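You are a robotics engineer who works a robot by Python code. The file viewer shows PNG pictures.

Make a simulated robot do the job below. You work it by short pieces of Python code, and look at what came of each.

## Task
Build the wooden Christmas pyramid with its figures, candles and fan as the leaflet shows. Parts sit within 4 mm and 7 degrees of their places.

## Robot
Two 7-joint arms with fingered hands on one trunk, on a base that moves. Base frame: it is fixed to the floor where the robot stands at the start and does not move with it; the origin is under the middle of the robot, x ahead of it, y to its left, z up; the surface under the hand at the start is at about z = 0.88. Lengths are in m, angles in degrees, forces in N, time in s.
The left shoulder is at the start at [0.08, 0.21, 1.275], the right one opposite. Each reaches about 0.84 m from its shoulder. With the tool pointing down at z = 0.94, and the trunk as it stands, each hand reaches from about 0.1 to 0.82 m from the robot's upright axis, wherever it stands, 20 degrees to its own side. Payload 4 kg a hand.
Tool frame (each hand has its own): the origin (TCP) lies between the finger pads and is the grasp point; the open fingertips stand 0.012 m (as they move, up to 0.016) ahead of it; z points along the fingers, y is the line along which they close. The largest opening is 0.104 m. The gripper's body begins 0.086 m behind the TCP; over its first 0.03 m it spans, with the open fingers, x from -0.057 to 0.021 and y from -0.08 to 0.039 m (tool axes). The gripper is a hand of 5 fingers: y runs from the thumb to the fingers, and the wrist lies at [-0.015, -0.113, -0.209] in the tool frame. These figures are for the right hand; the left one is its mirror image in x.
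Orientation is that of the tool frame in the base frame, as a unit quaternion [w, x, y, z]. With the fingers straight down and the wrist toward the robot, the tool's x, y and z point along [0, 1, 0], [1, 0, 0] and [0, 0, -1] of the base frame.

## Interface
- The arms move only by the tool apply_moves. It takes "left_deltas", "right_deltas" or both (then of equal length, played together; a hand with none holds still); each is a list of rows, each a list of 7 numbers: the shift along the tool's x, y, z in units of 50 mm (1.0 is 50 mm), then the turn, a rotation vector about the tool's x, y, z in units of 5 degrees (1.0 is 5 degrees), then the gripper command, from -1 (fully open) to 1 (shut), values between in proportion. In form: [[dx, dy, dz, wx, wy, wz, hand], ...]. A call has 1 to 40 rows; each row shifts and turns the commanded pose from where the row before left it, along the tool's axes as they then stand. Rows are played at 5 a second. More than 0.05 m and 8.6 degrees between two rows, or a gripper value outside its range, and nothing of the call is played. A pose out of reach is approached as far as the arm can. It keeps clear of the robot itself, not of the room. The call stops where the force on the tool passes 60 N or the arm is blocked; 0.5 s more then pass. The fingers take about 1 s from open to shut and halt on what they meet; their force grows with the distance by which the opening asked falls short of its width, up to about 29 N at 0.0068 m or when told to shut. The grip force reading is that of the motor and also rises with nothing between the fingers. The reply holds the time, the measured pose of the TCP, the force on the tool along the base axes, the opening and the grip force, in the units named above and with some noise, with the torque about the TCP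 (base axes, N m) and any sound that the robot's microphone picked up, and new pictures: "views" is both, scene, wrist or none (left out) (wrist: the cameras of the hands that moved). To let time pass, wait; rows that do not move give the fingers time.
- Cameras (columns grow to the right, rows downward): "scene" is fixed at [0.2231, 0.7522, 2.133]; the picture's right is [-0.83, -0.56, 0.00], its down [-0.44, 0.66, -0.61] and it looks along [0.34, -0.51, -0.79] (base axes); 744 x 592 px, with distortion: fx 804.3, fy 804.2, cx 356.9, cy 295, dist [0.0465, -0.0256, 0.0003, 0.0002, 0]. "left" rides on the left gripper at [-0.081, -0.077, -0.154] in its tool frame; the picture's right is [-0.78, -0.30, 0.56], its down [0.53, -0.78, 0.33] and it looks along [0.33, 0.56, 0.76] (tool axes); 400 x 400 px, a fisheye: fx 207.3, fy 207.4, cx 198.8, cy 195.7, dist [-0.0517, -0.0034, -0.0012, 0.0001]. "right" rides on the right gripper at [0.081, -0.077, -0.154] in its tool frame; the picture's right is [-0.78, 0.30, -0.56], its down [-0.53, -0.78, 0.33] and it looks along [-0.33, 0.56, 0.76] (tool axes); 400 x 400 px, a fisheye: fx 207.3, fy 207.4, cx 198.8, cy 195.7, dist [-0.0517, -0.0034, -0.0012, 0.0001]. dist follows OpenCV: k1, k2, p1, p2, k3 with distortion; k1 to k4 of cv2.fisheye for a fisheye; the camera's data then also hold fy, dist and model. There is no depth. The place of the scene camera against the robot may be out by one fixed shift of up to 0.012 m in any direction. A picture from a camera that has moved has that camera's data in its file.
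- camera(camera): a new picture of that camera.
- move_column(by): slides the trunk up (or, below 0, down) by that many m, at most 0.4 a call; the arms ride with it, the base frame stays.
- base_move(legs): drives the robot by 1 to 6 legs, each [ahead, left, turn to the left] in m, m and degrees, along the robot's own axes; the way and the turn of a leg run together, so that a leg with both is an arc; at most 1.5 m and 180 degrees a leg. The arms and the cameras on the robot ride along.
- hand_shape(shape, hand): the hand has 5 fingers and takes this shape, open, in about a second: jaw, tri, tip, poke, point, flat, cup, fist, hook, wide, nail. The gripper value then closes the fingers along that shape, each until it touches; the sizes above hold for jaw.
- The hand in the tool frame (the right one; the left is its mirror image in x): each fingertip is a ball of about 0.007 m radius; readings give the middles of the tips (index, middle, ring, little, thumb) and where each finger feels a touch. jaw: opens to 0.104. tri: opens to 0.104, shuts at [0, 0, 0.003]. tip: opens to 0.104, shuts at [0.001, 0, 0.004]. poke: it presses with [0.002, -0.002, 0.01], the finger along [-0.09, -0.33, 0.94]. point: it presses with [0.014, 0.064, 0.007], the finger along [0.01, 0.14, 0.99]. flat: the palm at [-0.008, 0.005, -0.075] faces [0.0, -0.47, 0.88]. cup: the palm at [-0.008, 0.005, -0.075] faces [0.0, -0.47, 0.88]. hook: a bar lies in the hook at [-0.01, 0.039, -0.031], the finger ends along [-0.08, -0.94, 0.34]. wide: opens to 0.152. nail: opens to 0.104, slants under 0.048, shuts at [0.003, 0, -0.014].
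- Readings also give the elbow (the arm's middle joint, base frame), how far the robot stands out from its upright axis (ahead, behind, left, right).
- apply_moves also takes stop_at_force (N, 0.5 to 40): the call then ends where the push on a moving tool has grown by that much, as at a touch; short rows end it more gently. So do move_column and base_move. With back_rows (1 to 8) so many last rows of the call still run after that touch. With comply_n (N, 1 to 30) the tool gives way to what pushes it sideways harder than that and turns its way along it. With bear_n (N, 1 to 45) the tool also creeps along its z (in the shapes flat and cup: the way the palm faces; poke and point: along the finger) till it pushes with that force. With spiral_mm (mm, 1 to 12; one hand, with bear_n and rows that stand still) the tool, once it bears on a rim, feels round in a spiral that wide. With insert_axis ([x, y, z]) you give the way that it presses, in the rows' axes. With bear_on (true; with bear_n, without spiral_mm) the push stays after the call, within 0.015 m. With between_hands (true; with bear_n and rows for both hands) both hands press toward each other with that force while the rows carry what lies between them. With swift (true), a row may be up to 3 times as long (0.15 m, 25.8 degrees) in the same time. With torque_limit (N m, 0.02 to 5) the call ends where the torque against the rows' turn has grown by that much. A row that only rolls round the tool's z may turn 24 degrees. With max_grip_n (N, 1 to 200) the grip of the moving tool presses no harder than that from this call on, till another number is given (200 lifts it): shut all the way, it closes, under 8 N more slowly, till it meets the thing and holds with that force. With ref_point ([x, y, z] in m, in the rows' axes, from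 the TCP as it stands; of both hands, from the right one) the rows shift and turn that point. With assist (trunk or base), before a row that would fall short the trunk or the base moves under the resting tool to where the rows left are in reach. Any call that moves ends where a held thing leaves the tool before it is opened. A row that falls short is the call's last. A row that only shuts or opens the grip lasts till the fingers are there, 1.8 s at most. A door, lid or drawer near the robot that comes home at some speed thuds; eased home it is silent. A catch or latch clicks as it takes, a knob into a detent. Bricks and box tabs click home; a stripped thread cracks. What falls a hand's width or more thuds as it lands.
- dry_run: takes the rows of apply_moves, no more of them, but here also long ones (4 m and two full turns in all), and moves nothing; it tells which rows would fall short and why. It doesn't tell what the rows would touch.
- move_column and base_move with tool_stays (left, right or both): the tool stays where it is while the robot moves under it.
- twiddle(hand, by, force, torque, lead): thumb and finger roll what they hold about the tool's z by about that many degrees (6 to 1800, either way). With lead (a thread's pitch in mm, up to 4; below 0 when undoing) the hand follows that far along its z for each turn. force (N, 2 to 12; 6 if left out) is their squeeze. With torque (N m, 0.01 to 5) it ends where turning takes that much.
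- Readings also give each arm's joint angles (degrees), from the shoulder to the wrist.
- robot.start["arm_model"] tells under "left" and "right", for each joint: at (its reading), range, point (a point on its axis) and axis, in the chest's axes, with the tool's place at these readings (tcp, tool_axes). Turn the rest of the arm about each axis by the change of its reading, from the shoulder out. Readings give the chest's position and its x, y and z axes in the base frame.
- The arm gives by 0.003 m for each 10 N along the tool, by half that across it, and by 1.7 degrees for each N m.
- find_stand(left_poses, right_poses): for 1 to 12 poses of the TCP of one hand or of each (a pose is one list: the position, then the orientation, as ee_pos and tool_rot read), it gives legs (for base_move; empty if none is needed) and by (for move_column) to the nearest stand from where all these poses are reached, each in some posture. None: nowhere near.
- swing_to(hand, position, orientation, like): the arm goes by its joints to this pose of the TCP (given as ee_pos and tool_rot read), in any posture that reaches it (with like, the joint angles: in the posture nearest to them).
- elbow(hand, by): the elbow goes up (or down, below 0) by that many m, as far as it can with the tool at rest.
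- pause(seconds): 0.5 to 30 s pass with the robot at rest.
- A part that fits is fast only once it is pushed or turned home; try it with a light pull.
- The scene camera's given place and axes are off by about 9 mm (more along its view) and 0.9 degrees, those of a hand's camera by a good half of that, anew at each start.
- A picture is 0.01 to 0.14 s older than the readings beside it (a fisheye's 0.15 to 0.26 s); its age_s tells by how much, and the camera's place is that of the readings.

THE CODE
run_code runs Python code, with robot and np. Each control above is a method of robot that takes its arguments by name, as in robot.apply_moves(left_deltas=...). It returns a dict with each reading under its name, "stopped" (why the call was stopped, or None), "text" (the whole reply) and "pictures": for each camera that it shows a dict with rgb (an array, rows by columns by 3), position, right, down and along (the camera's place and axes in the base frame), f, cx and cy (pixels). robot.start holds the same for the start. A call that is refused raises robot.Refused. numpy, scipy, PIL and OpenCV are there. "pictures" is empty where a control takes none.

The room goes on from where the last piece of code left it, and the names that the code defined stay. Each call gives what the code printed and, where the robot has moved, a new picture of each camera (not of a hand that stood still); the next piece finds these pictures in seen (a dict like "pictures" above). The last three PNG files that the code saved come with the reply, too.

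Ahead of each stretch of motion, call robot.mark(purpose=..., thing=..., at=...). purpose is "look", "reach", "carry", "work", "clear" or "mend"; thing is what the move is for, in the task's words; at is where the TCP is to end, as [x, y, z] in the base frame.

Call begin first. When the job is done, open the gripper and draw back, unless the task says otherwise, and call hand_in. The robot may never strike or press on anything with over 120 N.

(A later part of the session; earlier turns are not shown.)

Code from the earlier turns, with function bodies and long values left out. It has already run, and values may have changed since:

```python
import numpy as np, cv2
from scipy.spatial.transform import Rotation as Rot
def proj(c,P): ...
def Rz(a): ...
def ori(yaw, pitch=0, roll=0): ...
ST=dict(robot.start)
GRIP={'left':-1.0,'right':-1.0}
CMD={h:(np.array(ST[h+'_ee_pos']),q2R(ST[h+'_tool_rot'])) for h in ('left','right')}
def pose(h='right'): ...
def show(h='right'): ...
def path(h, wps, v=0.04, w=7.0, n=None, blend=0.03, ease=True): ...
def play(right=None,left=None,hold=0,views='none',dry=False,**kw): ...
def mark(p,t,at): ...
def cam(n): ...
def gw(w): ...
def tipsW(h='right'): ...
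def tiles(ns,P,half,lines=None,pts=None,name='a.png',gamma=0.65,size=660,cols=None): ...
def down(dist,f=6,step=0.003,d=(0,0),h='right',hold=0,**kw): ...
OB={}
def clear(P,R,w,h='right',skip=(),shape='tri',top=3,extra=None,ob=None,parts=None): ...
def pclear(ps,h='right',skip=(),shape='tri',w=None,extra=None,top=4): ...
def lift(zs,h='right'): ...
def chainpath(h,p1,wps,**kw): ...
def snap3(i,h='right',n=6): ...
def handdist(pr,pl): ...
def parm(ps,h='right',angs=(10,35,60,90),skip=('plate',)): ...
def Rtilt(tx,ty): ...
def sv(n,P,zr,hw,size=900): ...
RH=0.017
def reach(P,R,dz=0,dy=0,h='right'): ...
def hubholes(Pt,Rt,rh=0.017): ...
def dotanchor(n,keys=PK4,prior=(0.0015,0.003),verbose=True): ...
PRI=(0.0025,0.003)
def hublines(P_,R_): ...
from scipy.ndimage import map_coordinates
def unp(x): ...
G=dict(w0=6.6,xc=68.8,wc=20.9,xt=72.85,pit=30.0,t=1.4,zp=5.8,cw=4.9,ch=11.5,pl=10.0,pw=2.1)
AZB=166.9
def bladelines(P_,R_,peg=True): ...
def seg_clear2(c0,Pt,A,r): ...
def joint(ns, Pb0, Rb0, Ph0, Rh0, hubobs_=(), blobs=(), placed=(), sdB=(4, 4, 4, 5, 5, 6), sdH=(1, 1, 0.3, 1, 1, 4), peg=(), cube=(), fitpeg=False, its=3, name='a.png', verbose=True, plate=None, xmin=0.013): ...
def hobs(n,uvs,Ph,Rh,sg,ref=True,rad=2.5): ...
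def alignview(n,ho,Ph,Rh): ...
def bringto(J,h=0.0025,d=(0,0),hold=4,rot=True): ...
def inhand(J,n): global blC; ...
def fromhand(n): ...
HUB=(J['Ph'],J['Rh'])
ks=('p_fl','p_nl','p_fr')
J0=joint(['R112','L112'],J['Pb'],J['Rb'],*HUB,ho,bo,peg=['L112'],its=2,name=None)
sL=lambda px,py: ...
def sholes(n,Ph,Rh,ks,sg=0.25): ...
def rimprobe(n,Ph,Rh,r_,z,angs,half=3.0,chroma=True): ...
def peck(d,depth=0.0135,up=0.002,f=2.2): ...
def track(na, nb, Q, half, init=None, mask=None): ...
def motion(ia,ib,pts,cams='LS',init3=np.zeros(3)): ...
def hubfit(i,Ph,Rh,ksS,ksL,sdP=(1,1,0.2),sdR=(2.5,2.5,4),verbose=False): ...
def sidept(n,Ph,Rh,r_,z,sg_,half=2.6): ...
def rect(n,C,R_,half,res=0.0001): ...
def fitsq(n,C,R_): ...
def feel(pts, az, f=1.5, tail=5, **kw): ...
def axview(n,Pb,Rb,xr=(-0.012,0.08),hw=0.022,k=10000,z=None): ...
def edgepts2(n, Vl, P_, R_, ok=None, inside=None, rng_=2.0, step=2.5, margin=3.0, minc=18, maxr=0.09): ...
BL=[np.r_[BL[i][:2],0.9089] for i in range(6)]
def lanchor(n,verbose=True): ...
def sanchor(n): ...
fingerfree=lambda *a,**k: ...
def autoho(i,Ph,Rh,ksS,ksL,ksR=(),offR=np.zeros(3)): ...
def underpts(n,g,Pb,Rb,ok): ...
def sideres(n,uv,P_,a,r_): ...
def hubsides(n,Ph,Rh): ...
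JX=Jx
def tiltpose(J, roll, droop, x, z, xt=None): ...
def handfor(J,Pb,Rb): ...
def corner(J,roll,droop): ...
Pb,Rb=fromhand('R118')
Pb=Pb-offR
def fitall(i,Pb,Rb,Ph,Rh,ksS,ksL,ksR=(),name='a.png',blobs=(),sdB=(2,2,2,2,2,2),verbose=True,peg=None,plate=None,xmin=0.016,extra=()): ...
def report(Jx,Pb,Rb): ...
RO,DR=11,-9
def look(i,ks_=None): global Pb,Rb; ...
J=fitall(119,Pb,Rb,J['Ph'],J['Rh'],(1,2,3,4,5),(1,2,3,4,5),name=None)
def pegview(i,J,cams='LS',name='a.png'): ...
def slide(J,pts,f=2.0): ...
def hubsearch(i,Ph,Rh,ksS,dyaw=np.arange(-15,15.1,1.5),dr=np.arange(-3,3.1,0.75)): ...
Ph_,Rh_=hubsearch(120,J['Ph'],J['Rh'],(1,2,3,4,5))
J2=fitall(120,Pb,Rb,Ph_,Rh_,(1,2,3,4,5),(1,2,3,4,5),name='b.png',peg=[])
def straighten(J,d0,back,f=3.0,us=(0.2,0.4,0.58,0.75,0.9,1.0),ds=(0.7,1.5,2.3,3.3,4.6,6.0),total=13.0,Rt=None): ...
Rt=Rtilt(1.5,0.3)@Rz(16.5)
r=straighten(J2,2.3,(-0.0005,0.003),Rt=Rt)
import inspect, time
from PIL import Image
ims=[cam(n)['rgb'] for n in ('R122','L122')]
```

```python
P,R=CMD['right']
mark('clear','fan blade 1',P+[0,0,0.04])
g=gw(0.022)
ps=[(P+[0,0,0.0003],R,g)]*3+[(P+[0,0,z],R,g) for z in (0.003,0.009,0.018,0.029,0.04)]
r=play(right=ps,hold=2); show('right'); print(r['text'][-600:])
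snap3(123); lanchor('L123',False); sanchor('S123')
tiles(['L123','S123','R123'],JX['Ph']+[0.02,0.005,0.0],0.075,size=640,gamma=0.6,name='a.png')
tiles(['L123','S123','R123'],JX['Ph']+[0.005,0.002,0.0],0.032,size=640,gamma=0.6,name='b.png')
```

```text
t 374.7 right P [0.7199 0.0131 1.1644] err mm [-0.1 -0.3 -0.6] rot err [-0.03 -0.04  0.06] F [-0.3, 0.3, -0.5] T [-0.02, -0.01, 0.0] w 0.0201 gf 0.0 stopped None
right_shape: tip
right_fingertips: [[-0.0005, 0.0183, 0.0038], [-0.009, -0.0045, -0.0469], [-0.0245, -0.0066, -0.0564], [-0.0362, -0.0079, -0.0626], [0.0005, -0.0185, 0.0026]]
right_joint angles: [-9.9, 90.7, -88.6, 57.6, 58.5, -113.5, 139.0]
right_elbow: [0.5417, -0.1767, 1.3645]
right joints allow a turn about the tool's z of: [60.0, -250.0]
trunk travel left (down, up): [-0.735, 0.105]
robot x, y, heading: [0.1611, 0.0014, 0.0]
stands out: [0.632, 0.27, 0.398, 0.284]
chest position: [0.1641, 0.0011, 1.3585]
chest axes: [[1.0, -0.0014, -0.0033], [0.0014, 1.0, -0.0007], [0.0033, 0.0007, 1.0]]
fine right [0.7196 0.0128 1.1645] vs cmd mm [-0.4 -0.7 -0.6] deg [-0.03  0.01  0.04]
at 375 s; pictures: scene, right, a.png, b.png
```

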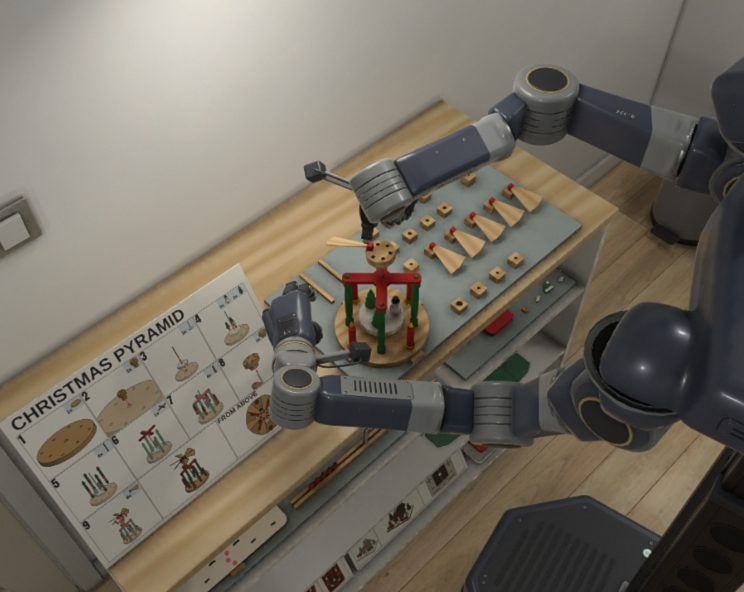

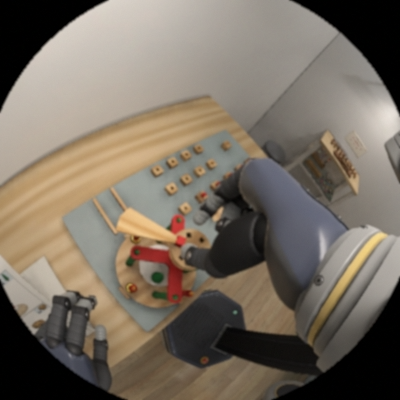

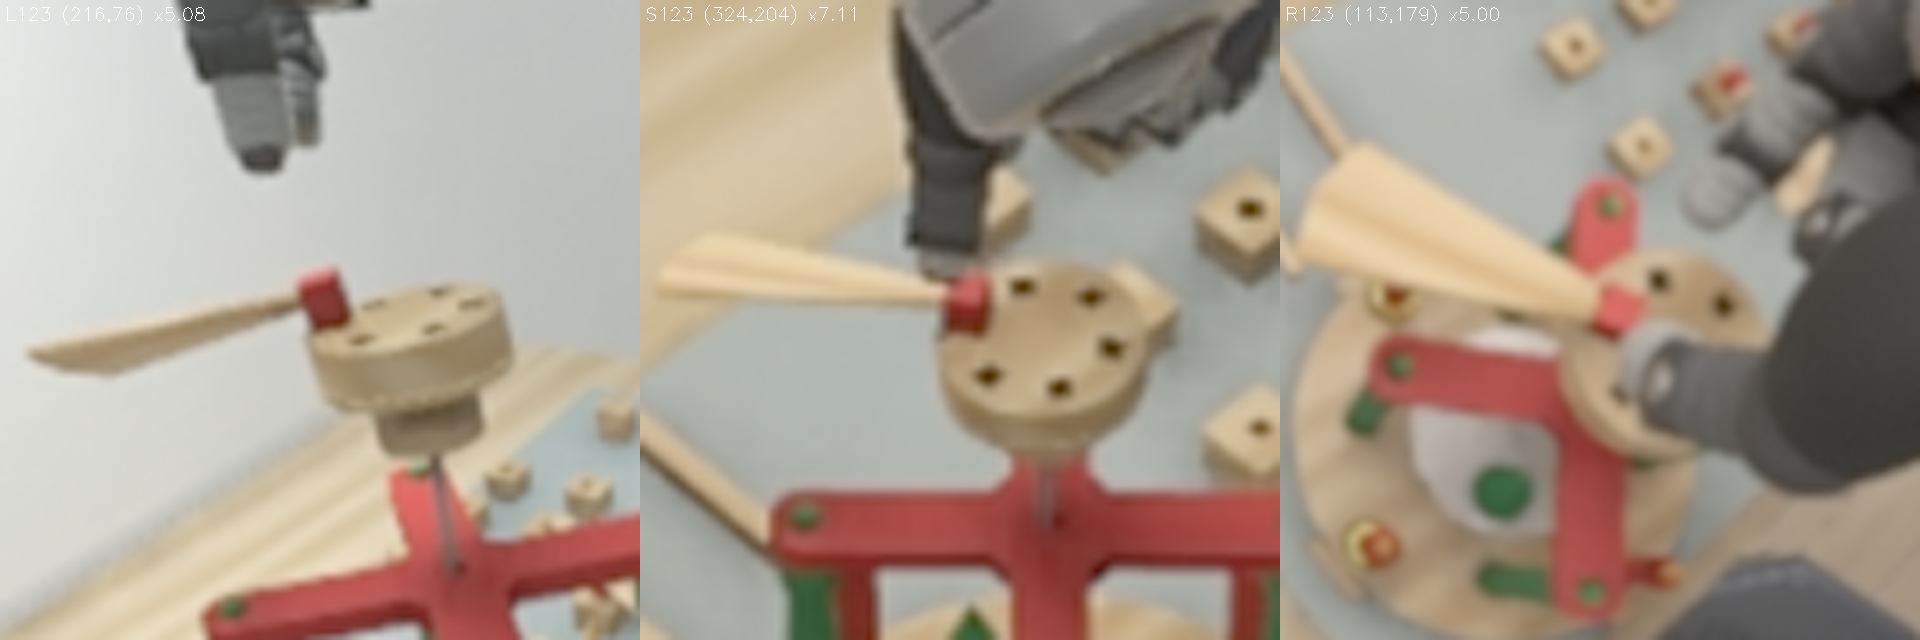

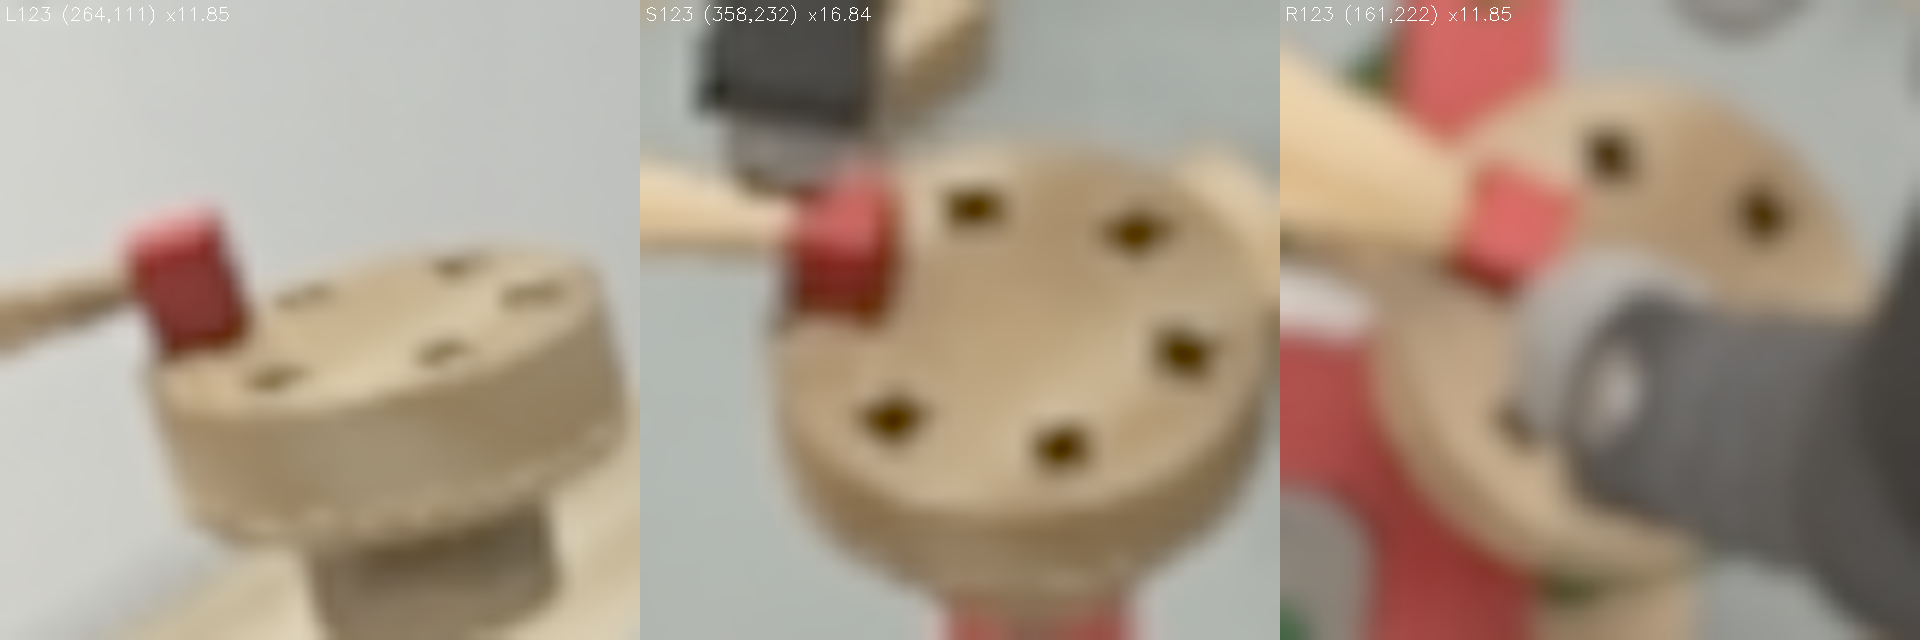

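```python
dotanchor('R123',ks,prior=PRI)
Ph,Rh=hubsearch(123,JX['Ph'],JX['Rh'],(1,2,3,4,5),dr=np.arange(-5,5.1,1))
Ph,Rh=hubfit(123,Ph,Rh,(1,2,3,4,5),(1,2,3,4,5),sdP=(2,2,0.3),verbose=True)
print(Ph,Rh)
Pb1=Ph+Rh@np.array([RH,0,0]); Rb1=Rh.copy()
J1=fitall(123,Pb1,Rb1,Ph,Rh,(1,2,3,4,5),(1,2,3,4,5),peg=[],name='a.png',sdB=(2,2,2,4,4,4))
print('cube bottom vs hole',(J1['Rk'].T@(J1['Pb']-J1['Hk'])*1000).round(2))
```

```text
R123 dots dv [ 0.2  0.4  0.8 -0.1  0.5  0.7] res [[0.02, 0.01], [-0.06, -0.01], [0.04, 0.01]]
feat [0.7038 0.0076 1.1103] shift [-0.08 -0.12 -0.28] yaw 17.8 tilt [3.2  0.31] ext [] sd [0.15 0.24 0.23 0.57 0.42 0.37] res [ 1.9  0.4 -0.2 -0.3 -1.  -0.1  1.2  1.  -0.  -1.2  0.7  0.7  0.4 -0.8 -1.  -0.3 -0.1  0.3  0.  -0.9 -0.7 -0.  -2.1 -1.3 -2.1 -2.2  0.7  0.4 -0.6  0. ]
[0.7038 0.0076 1.1103] [[ 0.9509 -0.3043  0.0559]
 [ 0.3045  0.9525  0.0054]
 [-0.0549  0.0119  0.9984]]
edges [('R123', 'p', 31, 0.33), ('L123', 'p', 27, 0.34), ('S123', 'p', 27, 0.62)] pts [[1.4, 0.3], [-0.3, -0.3], [-0.9, -0.2], [1.0, 0.8], [0.0, -0.8], [0.8, 0.9], [0.4, -0.7], [-0.9, -0.2], [0.0, 0.5], [0.2, -0.5], [-1.1], [0.3], [-2.2], [-1.3], [-2.4], [-1.7], [0.1], [0.6], [0.8], [0.2]]
hub [0.7038 0.0074 1.1101] yaw 17.7 tilt [3.4 0.3] Roff [1.1 0.8 2.7] grow [0.09 0.16 0.1 ] peg 12.0 2.5
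tip-hole mm [-1.17 -0.71 -8.85] roll,droop,yaw [-2.5  2.9  0. ] sd [0.64 0.46 0.42 0.67 0.56 0.54]
tip-hole (rad,tan,z) [-0.81 -0.44 -8.91] by R motion [  0.05   0.12 -11.83] rot [-2.5  2.9  0. ] hub [ 1.93 -1.24 -0.41] [3.4 0.3] 17.7
cube bottom vs hole [-0.22  0.09  3.07]
at 375 s; pictures: a.png
```

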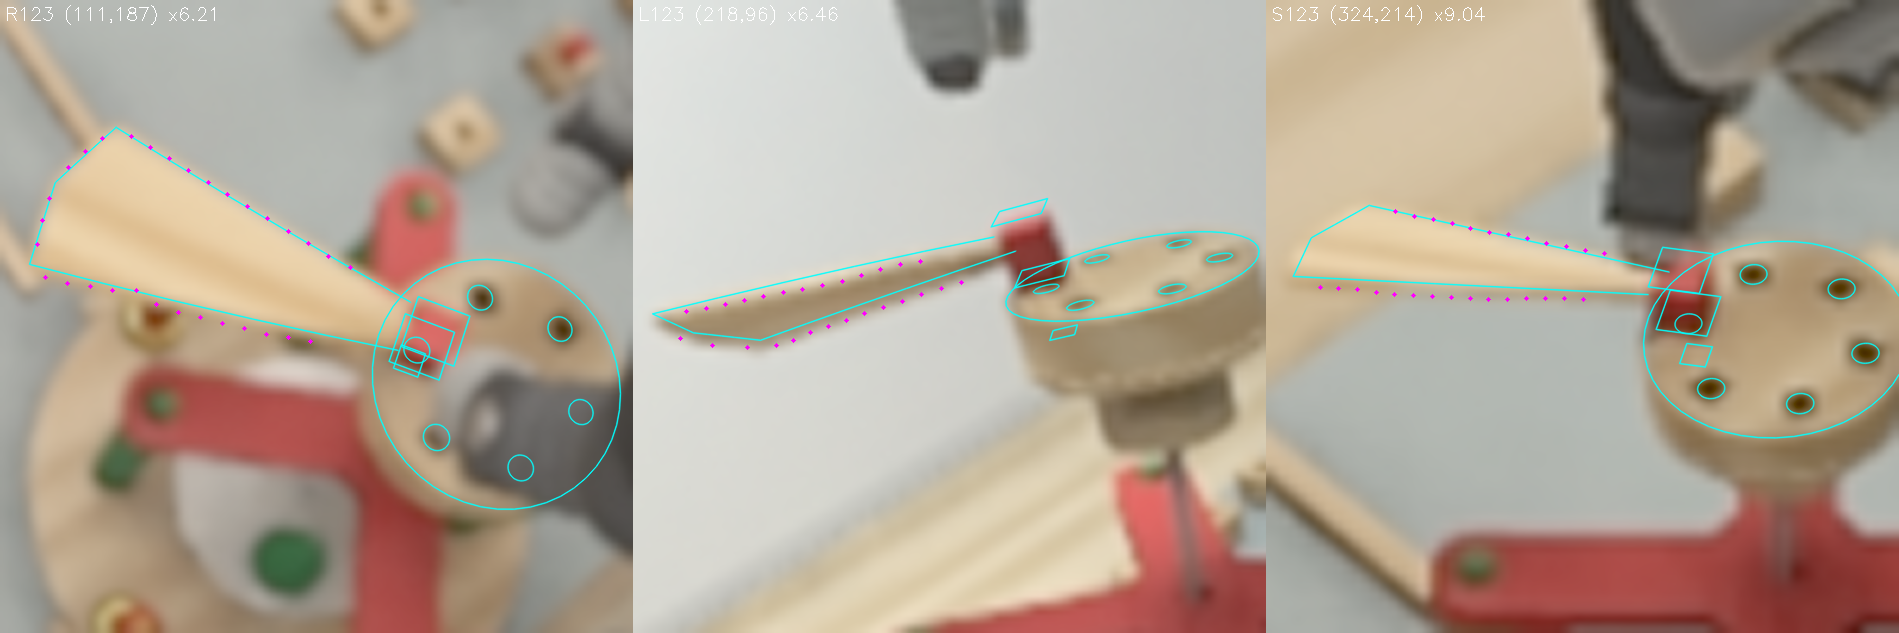

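```python
print(G)
Ph,Rh=J1['Ph'],J1['Rh']
ho=autoho(123,Ph,Rh,(1,2,3,4,5),(1,2,3,4,5),(4,5),J1['off']['R123'])+hubsides('L123',Ph,Rh)
Pb1=Ph+Rh@np.array([RH,0,0.001]); Rb1=J1['Rb']
J1c=joint(['R123','L123','S123'],Pb1,Rb1,Ph,Rh,ho,(),sdH=(1,1,0.2,1,1,1),sdB=(2,2,2,4,4,4),sdO=(2,0.5),peg=[],cube=['R123','L123','S123'],its=4,name='a.png',xmin=0.016)
report(J1c,Pb1,Rb1); print('cube bottom vs hole',(J1c['Rk'].T@(J1c['Pb']-J1c['Hk'])*1000).round(2))
Pz=Ph+Rh@np.array([RH,0,0])
tiles(['L123','S123'],Pz+[0,0,0.005],0.018,size=900,gamma=0.6,lines=bladelines(Pz,Rh,peg=False),name='b.png')
```

```text
{'w0': 6.6, 'xc': 69.1, 'wc': 21.4, 'xt': 73.15, 'pit': 30.0, 't': 2.0, 'zp': 6.0, 'cw': 4.9, 'ch': 12.0, 'pl': 12.0, 'pw': 2.5}
edges [('R123', 'p', 31, 0.39), ('L123', 'p', 27, 0.44), ('S123', 'p', 28, 0.73), ('R123', 'c', 8, 0.6), ('L123', 'c', 8, 0.42), ('S123', 'c', 2, 1.75)] pts [[1.5, 0.3], [-0.2, -0.3], [-0.8, -0.1], [1.1, 0.8], [0.1, -0.9], [0.8, 0.9], [0.4, -0.7], [-0.9, -0.2], [0.0, 0.4], [0.2, -0.6], [0.3, 0.4], [-0.6, 0.0], [-1.0], [0.2], [-2.1], [-1.3], [-2.4], [-1.7], [0.1], [0.6], [0.9], [0.2]]
hub [0.7038 0.0074 1.1101] yaw 17.7 tilt [3.3 0.3] Roff [0.4 0.6 2.4] grow [0.1  0.19 0.13] peg 12.0 2.5
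tip-hole mm [-0.38 -0.52 -9.47] roll,droop,yaw [-2.5  2.3 -0. ] sd [0.27 0.34 0.4  0.65 0.57 0.48]
tip-hole (rad,tan,z) [ 0.03 -0.5  -9.48] by R motion [ -0.61  -0.43 -10.97] rot [-2.5  2.3 -0. ] hub [ 1.96 -1.33 -0.42] [3.3 0.3] 17.7
cube bottom vs hole [0.5  0.04 2.5 ]
at 375 s; pictures: a.png, b.png
```

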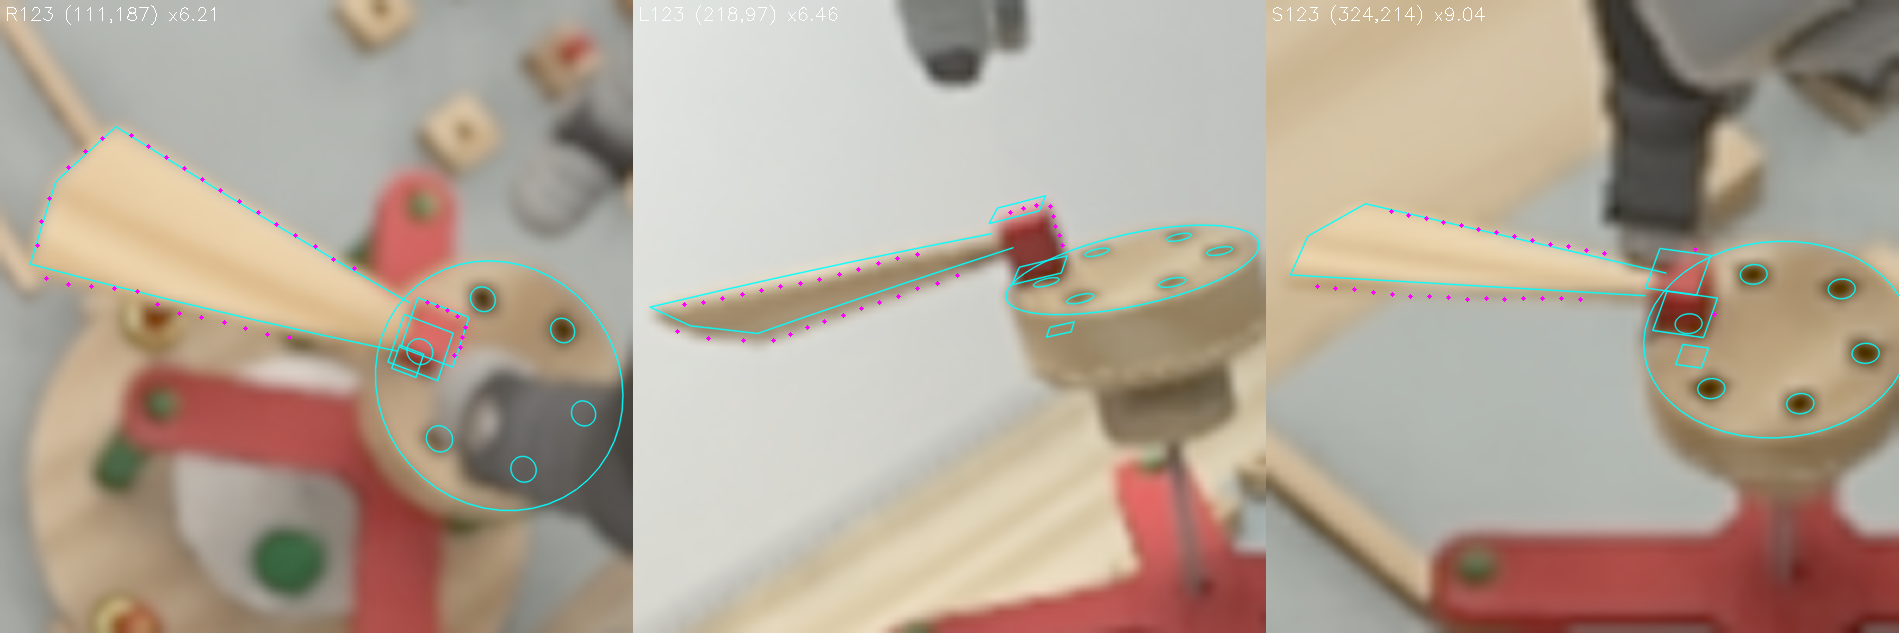

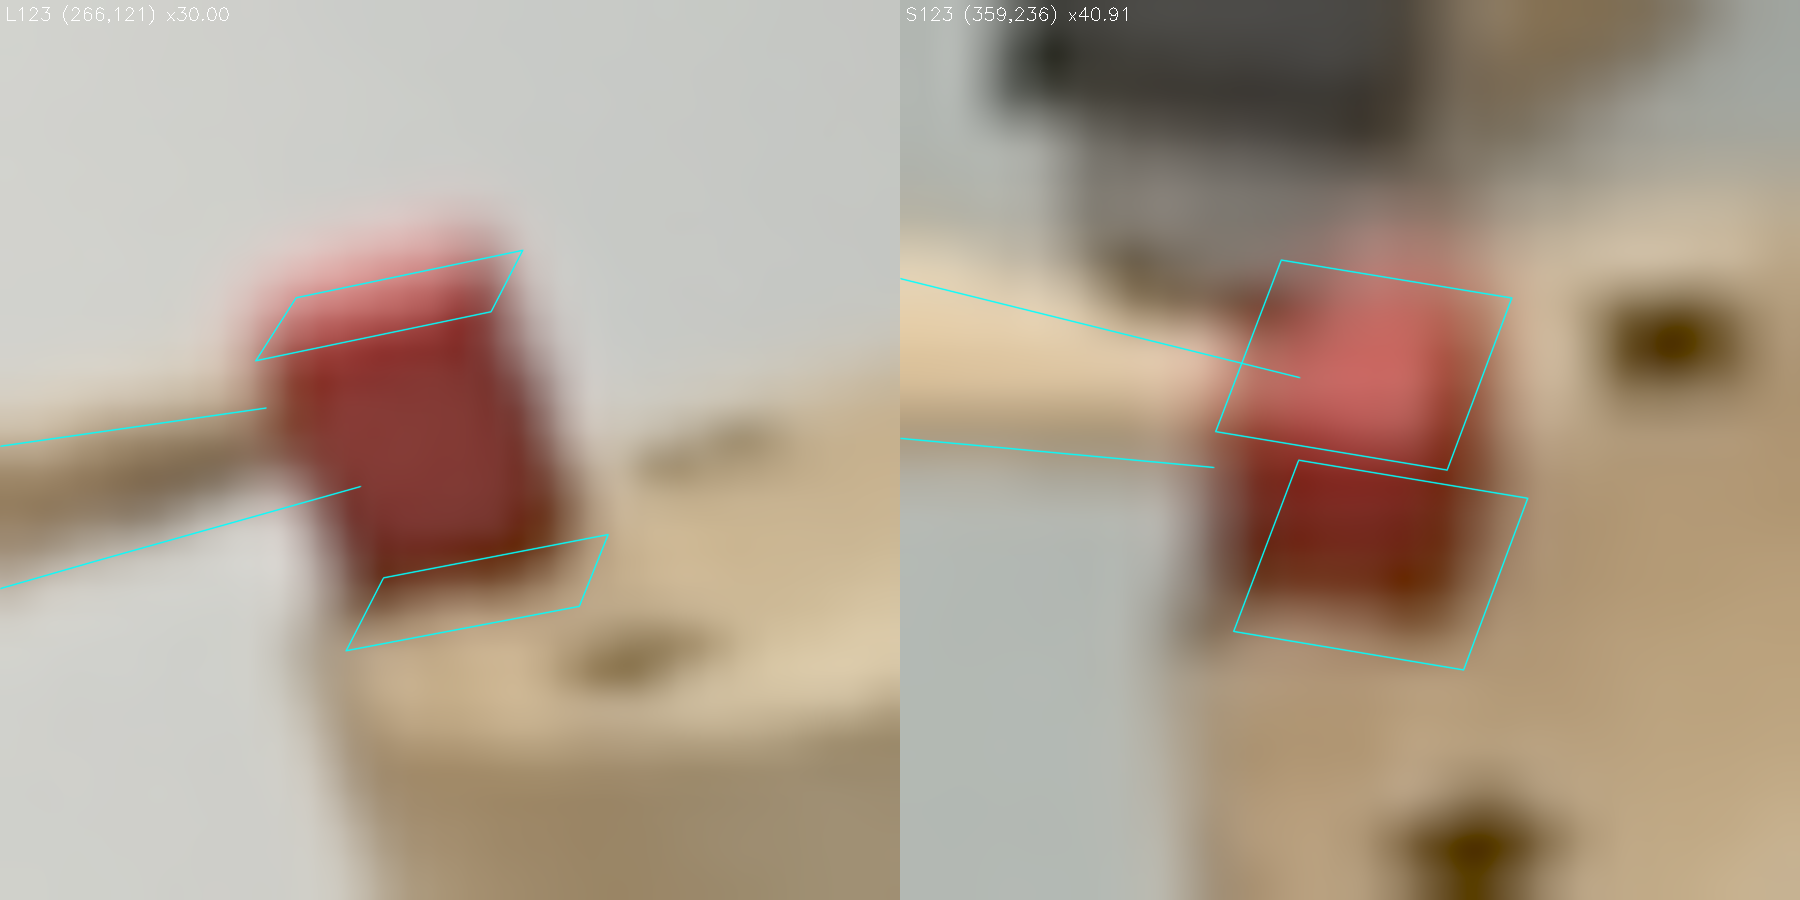

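```python
P,R=CMD['right']; ti=np.array(ST['right_fingertips'][0])
top=J1c['Hk']+J1c['Rk']@np.array([-0.0005,0,0.0135])
Pt=top+[0,0,0.007]-R@ti
print(top,Pt,Pt-P, 'thumb',Pt+R@np.array(ST['right_fingertips'][4]))
mark('work','fan blade 1 (press home)',Pt-[0,0,0.0015])
g=GRIP['right']
ps=path('right',[(Pt+[0,0,0.012],R),(Pt+[0,0,0.004],R)],v=0.012,ease=False,blend=0.01)
print(len(ps),pclear(ps,'right',shape='tip',w=0.022))
r=play(right=ps)
r=down(0.010,f=4,step=0.002,hold=1); print(ST['right_touch'],r['text'][:300])
snap3(124); lanchor('L124',False); sanchor('S124')
tiles(['L124','S124'],Pz+[0,0,0.005],0.03,size=900,gamma=0.6,lines=bladelines(Pz,Rh,peg=False),name='b.png')
```

```text
[0.7203 0.0124 1.1227] [0.7154 0.03   1.1337] [-0.0042  0.0173 -0.0307] thumb [0.7116 0.0482 1.1315]
3 [(17.1, 'hub', 'index', 2), (33.4, 'spindle', 'index', 2), (85.0, 'cross', 'index', 2), (86.1, 'p_fl', 'index', 2)]
t 377.1 right P [0.7158 0.031  1.1369] err mm [0. 0. 0.] rot err [0. 0. 0.] F [-0.2, 0.5, 0.4] T [0.01, -0.02, 0.0] w 0.023 gf 0.1 stopped stopped in row 4 (right hand): the force on the tool changed by as much as was asked; the commanded pose now lies on the row's line, as far along as the tool got
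went down mm 0.8 {}
[[0.0019, 0.0061, 0.0047], None, None, None, [0.0001, -0.0039, 0.003]] t: 377.1
left_ee_pos: [0.7425, 0.1532, 1.0726]
left_tool_rot: [0.327, 0.855, 0.401, -0.032]
left_force: [0.6, -0.2, -0.9]
left_ft_torque: [-0.01, -0.02, 0.01]
left_gripper_width: 0.0365
left_gripper_force: 0.1
left_shape: tri
left_fingertips: [[-0.0082, 0.0243, 0.0045], [0.0087, 0.0247, 0.0038], [0.
fine right [0.716  0.0308 1.1371] vs cmd mm [ 0.2 -0.2  0.2] deg [0.03 0.03 0.01]
at 377 s; pictures: scene, right, b.png
```

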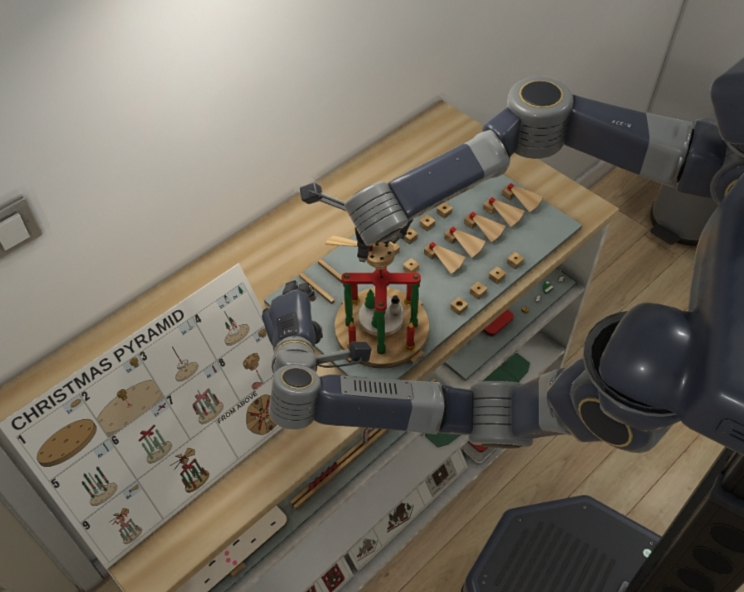

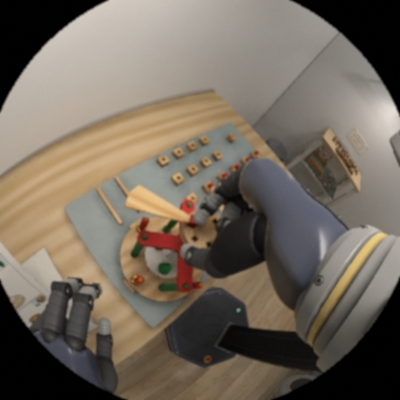

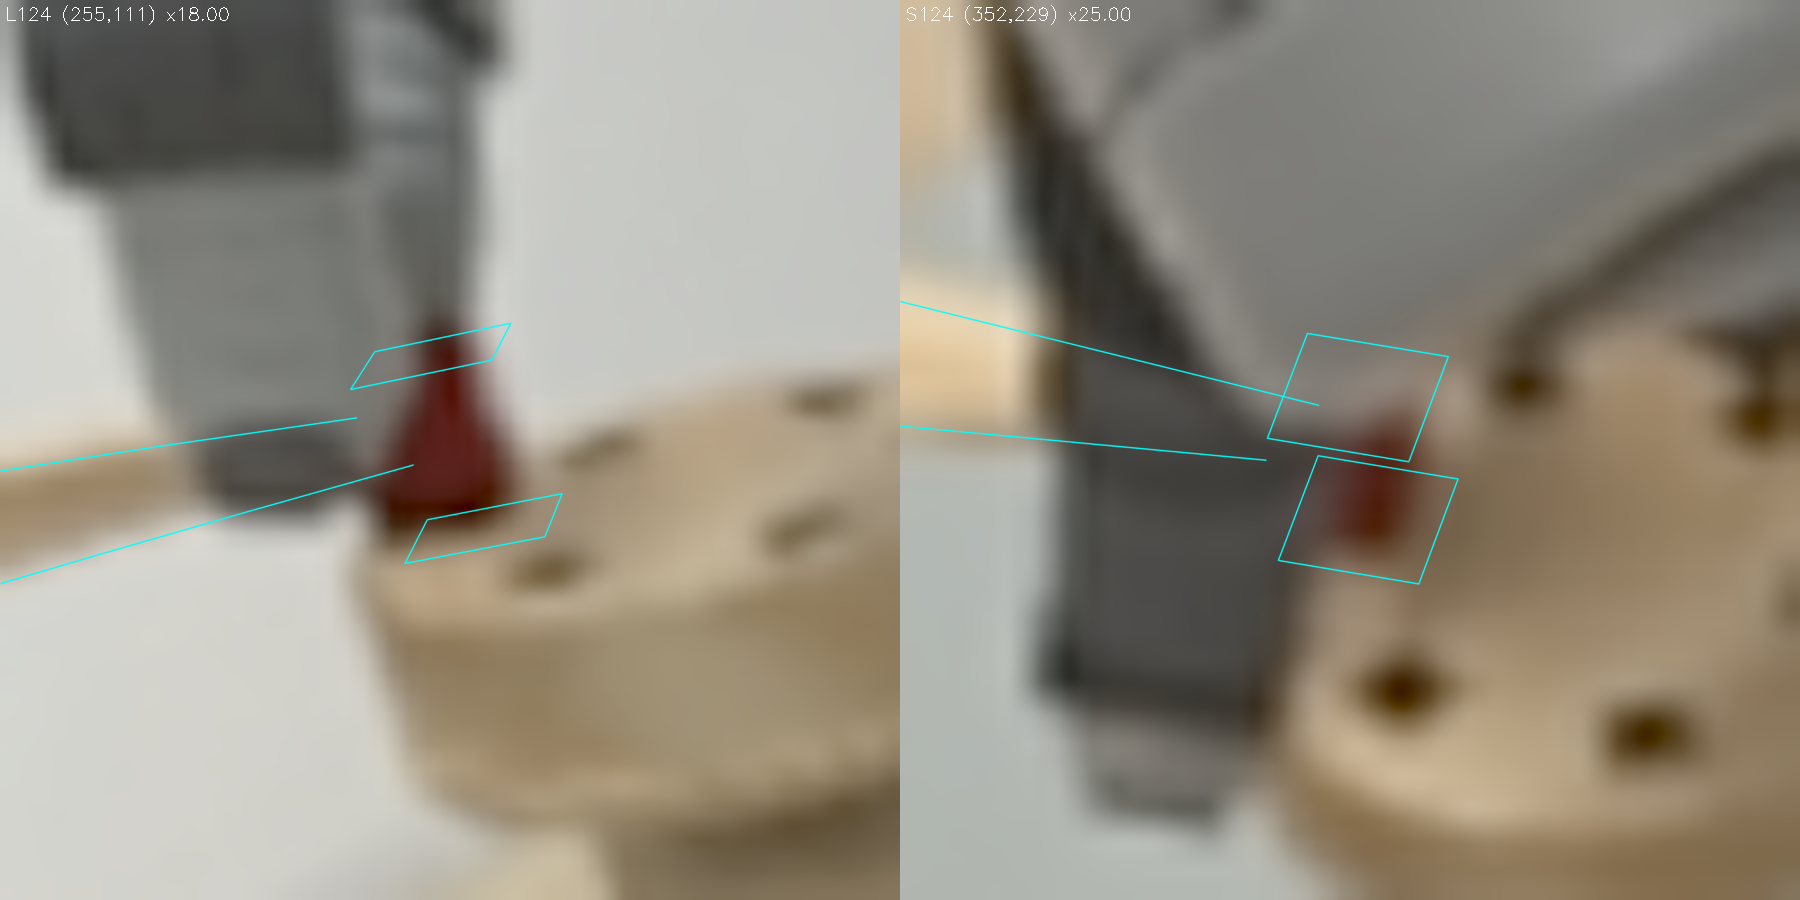

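```python
print(r['text'][r['text'].find('right_ee_pos'):])
Ph2,Rh2=hubsearch(124,Ph,Rh,(1,2,4,5),dr=np.arange(-4,4.1,1),dyaw=np.arange(-6,6.1,1.5))
Ph2,Rh2=hubfit(124,Ph2,Rh2,(1,2,5),(1,2,3,4,5),sdP=(2,2,0.3),verbose=True)
Pz2=Ph2+Rh2@np.array([RH,0,0])
ims=[]
for n,(p,rr,ph) in (('L123',(Pz,Rh,Ph)),('L124',(Pz2,Rh2,Ph2))):
    tiles([n],p+[0,0,0.003],0.018,size=900,gamma=0.6,lines=bladelines(p,rr,peg=False)+hublines(ph,rr),name='b.png'); ims.append(np.array(Image.open('b.png')))
Image.fromarray(np.hstack(ims)).save('b.png')
```

```text
right_ee_pos: [0.7158, 0.031, 1.1369]
right_tool_rot: [-0.019, 0.987, 0.129, 0.09]
right_force: [-0.2, 0.5, 0.4]
right_ft_torque: [0.01, -0.02, 0.0]
right_gripper_width: 0.023
right_gripper_force: 0.1
right_shape: tip
right_fingertips: [[-0.0005, 0.0183, 0.0038], [-0.009, -0.0045, -0.0469], [-0.0245, -0.0066, -0.0564], [-0.0362, -0.0079, -0.0626], [0.0005, -0.0185, 0.0026]]
right_joint angles: [-13.2, 88.5, -90.6, 54.5, 58.4, -111.1, 140.7]
right_elbow: [0.5353, -0.1617, 1.3505]
right joints allow a turn about the tool's z of: [50.0, -120.0]
trunk travel left (down, up): [-0.733, 0.107]
robot x, y, heading: [0.1611, 0.0014, 0.0]
stands out: [0.632, 0.27, 0.398, 0.287]
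chest position: [0.1642, 0.0004, 1.3572]
chest axes: [[1.0, -0.0014, -0.0033], [0.0014, 1.0, -0.0007], [0.0033, 0.0007, 1.0]]
stopped in row 4 (right hand): the force on the tool changed by as much as was asked; the commanded pose now lies on the row's line, as far along as the tool got
feat [0.7059 0.0073 1.11  ] shift [ 0.09 -0.14 -0.08] yaw 17.4 tilt [3.26 0.94] ext [] sd [0.2  0.28 0.22 0.61 0.5  0.49] res [ 0.5 -0.1 -0.8 -2.6 -0.9  0.7 -0.   1.4  0.2  0.2 -0.6  0.2  0.3 -0.   1.3 -2.8  0.3 -0.9 -1.5 -1.4 -2.1 -2.1  0.7  0.5  0.2  1. ]
at 377 s; pictures: b.png
```

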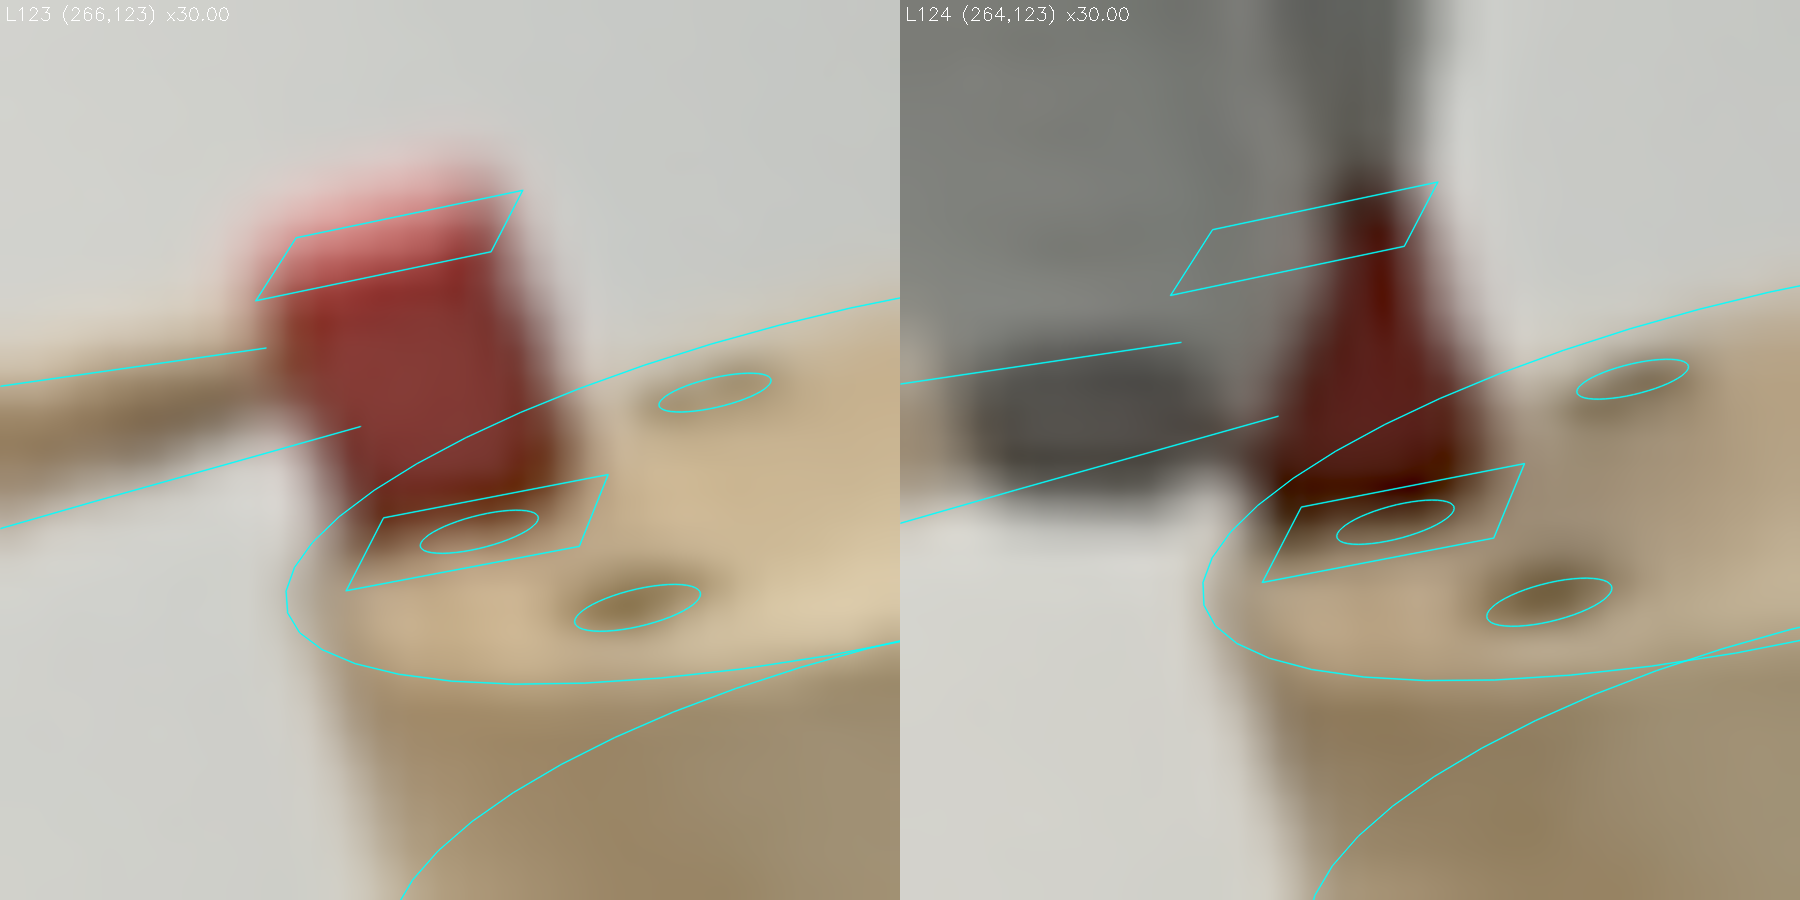

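```python
HUB=(Ph2.copy(),Rh2.copy())
def Pgrip(Pc,Rb,roll,pitch=0.0,zi=0.0075):
    # hand pose for the lengthwise grip of a blade with pose (Pc,Rb); zi: tip centres above the model's origin
    Rl=ori(-180,pitch,roll); pl=np.array([0.0341,0,zi])-Rl@np.array([0.0005,0,0.003])
    return Pc+Rb@pl,Rb@Rl
def tiltR(R,roll,droop): return R@Rot.from_rotvec(np.radians([roll,droop,0])).as_matrix()
H0=JX['Ph']
for az in (317.5,257.5,197.5,137.5,77.5):
    Pc=H0+Rz(az)[:,0]*RH+[0,0,0.002]; row=[]
    for roll in (-45,-35,-25,-15,-5,5,15,25,35,45):
        b=reach(*Pgrip(Pc,Rz(az),roll)); b2=reach(*Pgrip(Pc+[0,0,0.02],tiltR(Rz(az),0,-9),roll))
        row.append('%d:%s/%s'%(roll,'--' if b is None else int(b[0]),'--' if b2 is None else int(b2[0])))
    print(az,' '.join(row))
for i in range(1,6):
    row=[]
    for roll in (-35,-25,-15,0,15,30):
        P_,R_=Pgrip(BL[i],Rz(AZB),roll); b=reach(P_,R_); c=clear(P_,R_,0.09,skip=('blade%d'%(i+1),),shape='tip',top=1)[0]
        row.append('%d:%s %s'%(roll,'--' if b is None else int(b[0]),c))
    print('blade',i+1,' '.join(row))
```

```text
317.5 -45:44/46 -35:38/40 -25:25/28 -15:18/22 -5:9/14 5:--/-- 15:--/-- 25:--/-- 35:--/-- 45:--/--
257.5 -45:37/39 -35:42/45 -25:48/45 -15:49/42 -5:45/39 5:39/34 15:33/29 25:26/22 35:18/15 45:8/6
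197.5 -45:30/30 -35:31/29 -25:32/29 -15:31/31 -5:35/34 5:41/37 15:44/42 25:45/46 35:47/50 45:50/52
137.5 -45:--/-- -35:6/4 -25:17/14 -15:25/22 -5:31/28 5:28/31 15:28/28 25:29/27 35:30/29 45:37/30
77.5 -45:--/-- -35:--/-- -25:--/-- -15:--/-- -5:--/-- 5:--/8 15:8/14 25:14/19 35:17/22 45:20/24
blade 2 -35:48 (-25.7, 'p_nr', 'camera') -25:49 (-16.7, 'cross', 'camera') -15:49 (6.2, 'cross', 'camera') 0:52 (19.4, 'table', 'index') 15:56 (11.2, 'blade3', 'little') 30:59 (-2.0, 'blade3', 'little')
blade 3 -35:50 (15.3, 'table', 'index') -25:51 (16.3, 'table', 'index') -15:51 (17.5, 'table', 'index') 0:52 (19.4, 'table', 'index') 15:54 (11.3, 'blade4', 'little') 30:53 (-1.8, 'blade4', 'little')
blade 4 -35:53 (15.3, 'table', 'index') -25:54 (16.3, 'table', 'index') -15:53 (17.5, 'table', 'index') 0:51 (19.4, 'table', 'index') 15:50 (11.5, 'blade5', 'little') 30:48 (-1.6, 'blade5', 'little')
blade 5 -35:58 (15.3, 'table', 'index') -25:57 (16.3, 'table', 'index') -15:55 (17.5, 'table', 'index') 0:50 (19.4, 'table', 'index') 15:47 (11.6, 'blade6', 'little') 30:43 (-1.3, 'blade6', 'little')
blade 6 -35:61 (15.3, 'table', 'index') -25:59 (16.3, 'table', 'index') -15:55 (17.5, 'table', 'index') 0:49 (19.4, 'table', 'index') 15:43 (19.3, 'table', 'thumb') 30:39 (19.2, 'table', 'thumb')
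at 377 s; pictures: none, as the robot has not moved
```

```python
def bladeOB(Pc,az):
    u=Rz(az)[:,0]; out=[(Pc[0],Pc[1],Pc[2]-0.002,Pc[2]+0.012,0.007)]
    for x in (0.012,0.024,0.036,0.048,0.060):
        w=0.0066+(x-0.005)*0.231; q=Pc+u*x; out.append((q[0],q[1],Pc[2]+0.004-w*0.5-x*0.1,Pc[2]+0.008+w*0.55,w*0.87+0.003))
    return out
OB['fan17']=bladeOB(J1c['Pb'],17.5)
ROLL=-25; BI=2
Pg,Rg=Pgrip(BL[BI],Rz(AZB),ROLL,zi=0.0085); print(Pg)
P,R=CMD['right']
def slerp(R0,R1,u): return Rot.from_rotvec(u*Rot.from_matrix(R1@R0.T).as_rotvec()).as_matrix()@R0
g=gw(0.092)
ps=lift([0.003,0.012])
ps=chainpath('right',ps,[(P+[0,-0.01,0.035],slerp(R,Rg,0.04),gw(0.03)),(np.array([0.69,-0.16,1.16]),slerp(R,Rg,0.5),gw(0.06)),(Pg+[0,-0.02,0.13],slerp(R,Rg,0.9),g),(Pg+[0,0,0.028],Rg,g)],v=0.04,w=8,blend=0.04)
print(len(ps),pclear(ps,'right',shape='tip',top=7),parm(ps,'right'),min(handdist(ps,[CMD['left']])))
print(play(right=ps,dry=True))
```

```text
[ 0.6729 -0.2574  0.9203]
16 [(3.0, 'fan17', 'index', 0), (9.8, 'blade3', 'thumb', 15), (17.5, 'hub', 'index', 0), (34.1, 'spindle', 'index', 0), (37.4, 'blade2', 'thumb', 15), (39.1, 'blade4', 'thumb', 15), (40.0, 'cross', 'camera', 15)] (119, 'table', 10, 15) 78
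every row is in reach
right fingertips at the last pose, as now bent (base frame): [[0.69, -0.264, 0.945], [0.671, -0.245, 0.995], [0.666, -0.255, 1.009], [0.663, -0.262, 1.02], [0.654, -0.255, 0.945]]
at 377 s; pictures: scene
```

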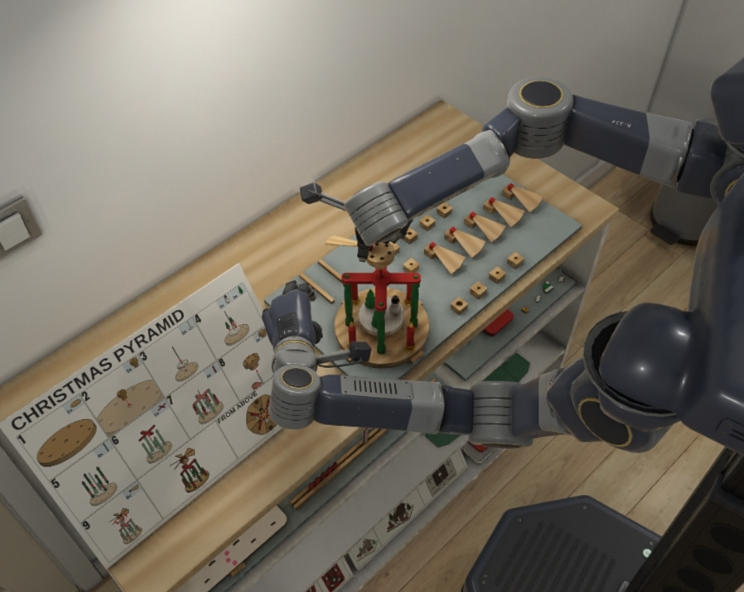

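```python
mark('reach','fan blade 3',Pg)
r=play(right=ps,hold=3); show('right'); print(ST['right_fingertips'],ST['right_joint angles'])
snap3(125); lanchor('L125',False); sanchor('S125')
T=tipsW('right')
tiles(['R125','S125','L125'],BL[BI]+Rz(AZB)[:,0]*0.03+[0,0,0.012],0.065,size=640,gamma=0.6,lines=bladelines(BL[BI],Rz(AZB),peg=False),pts=T[[0,4]],name='a.png')
tiles(['R125'],BL[BI]+Rz(AZB)[:,0]*0.03+[0,0,0.012],0.065,size=1200,gamma=0.6,name='b.png')
```

```text
t 381.8 right P [ 0.6732 -0.2587  0.9471] err mm [ 0.3 -1.3 -1.2] rot err [-0.1  -0.17 -0.09] F [-0.2, 0.5, 0.4] T [-0.01, -0.02, 0.01] w 0.0955 gf 0.0 stopped None
[[0.0003, 0.0536, 0.0036], [-0.009, -0.0045, -0.0469], [-0.0245, -0.0066, -0.0564], [-0.0362, -0.0079, -0.0626], [-0.0001, -0.0543, 0.0034]] [32.3, 80.3, -127.2, 88.4, 34.8, -73.3, 88.7]
fine right [ 0.673  -0.2582  0.9478] vs cmd mm [ 0.1 -0.8 -0.5] deg [-0.06 -0.11 -0.06]
at 382 s; pictures: scene, right, a.png, b.png
```

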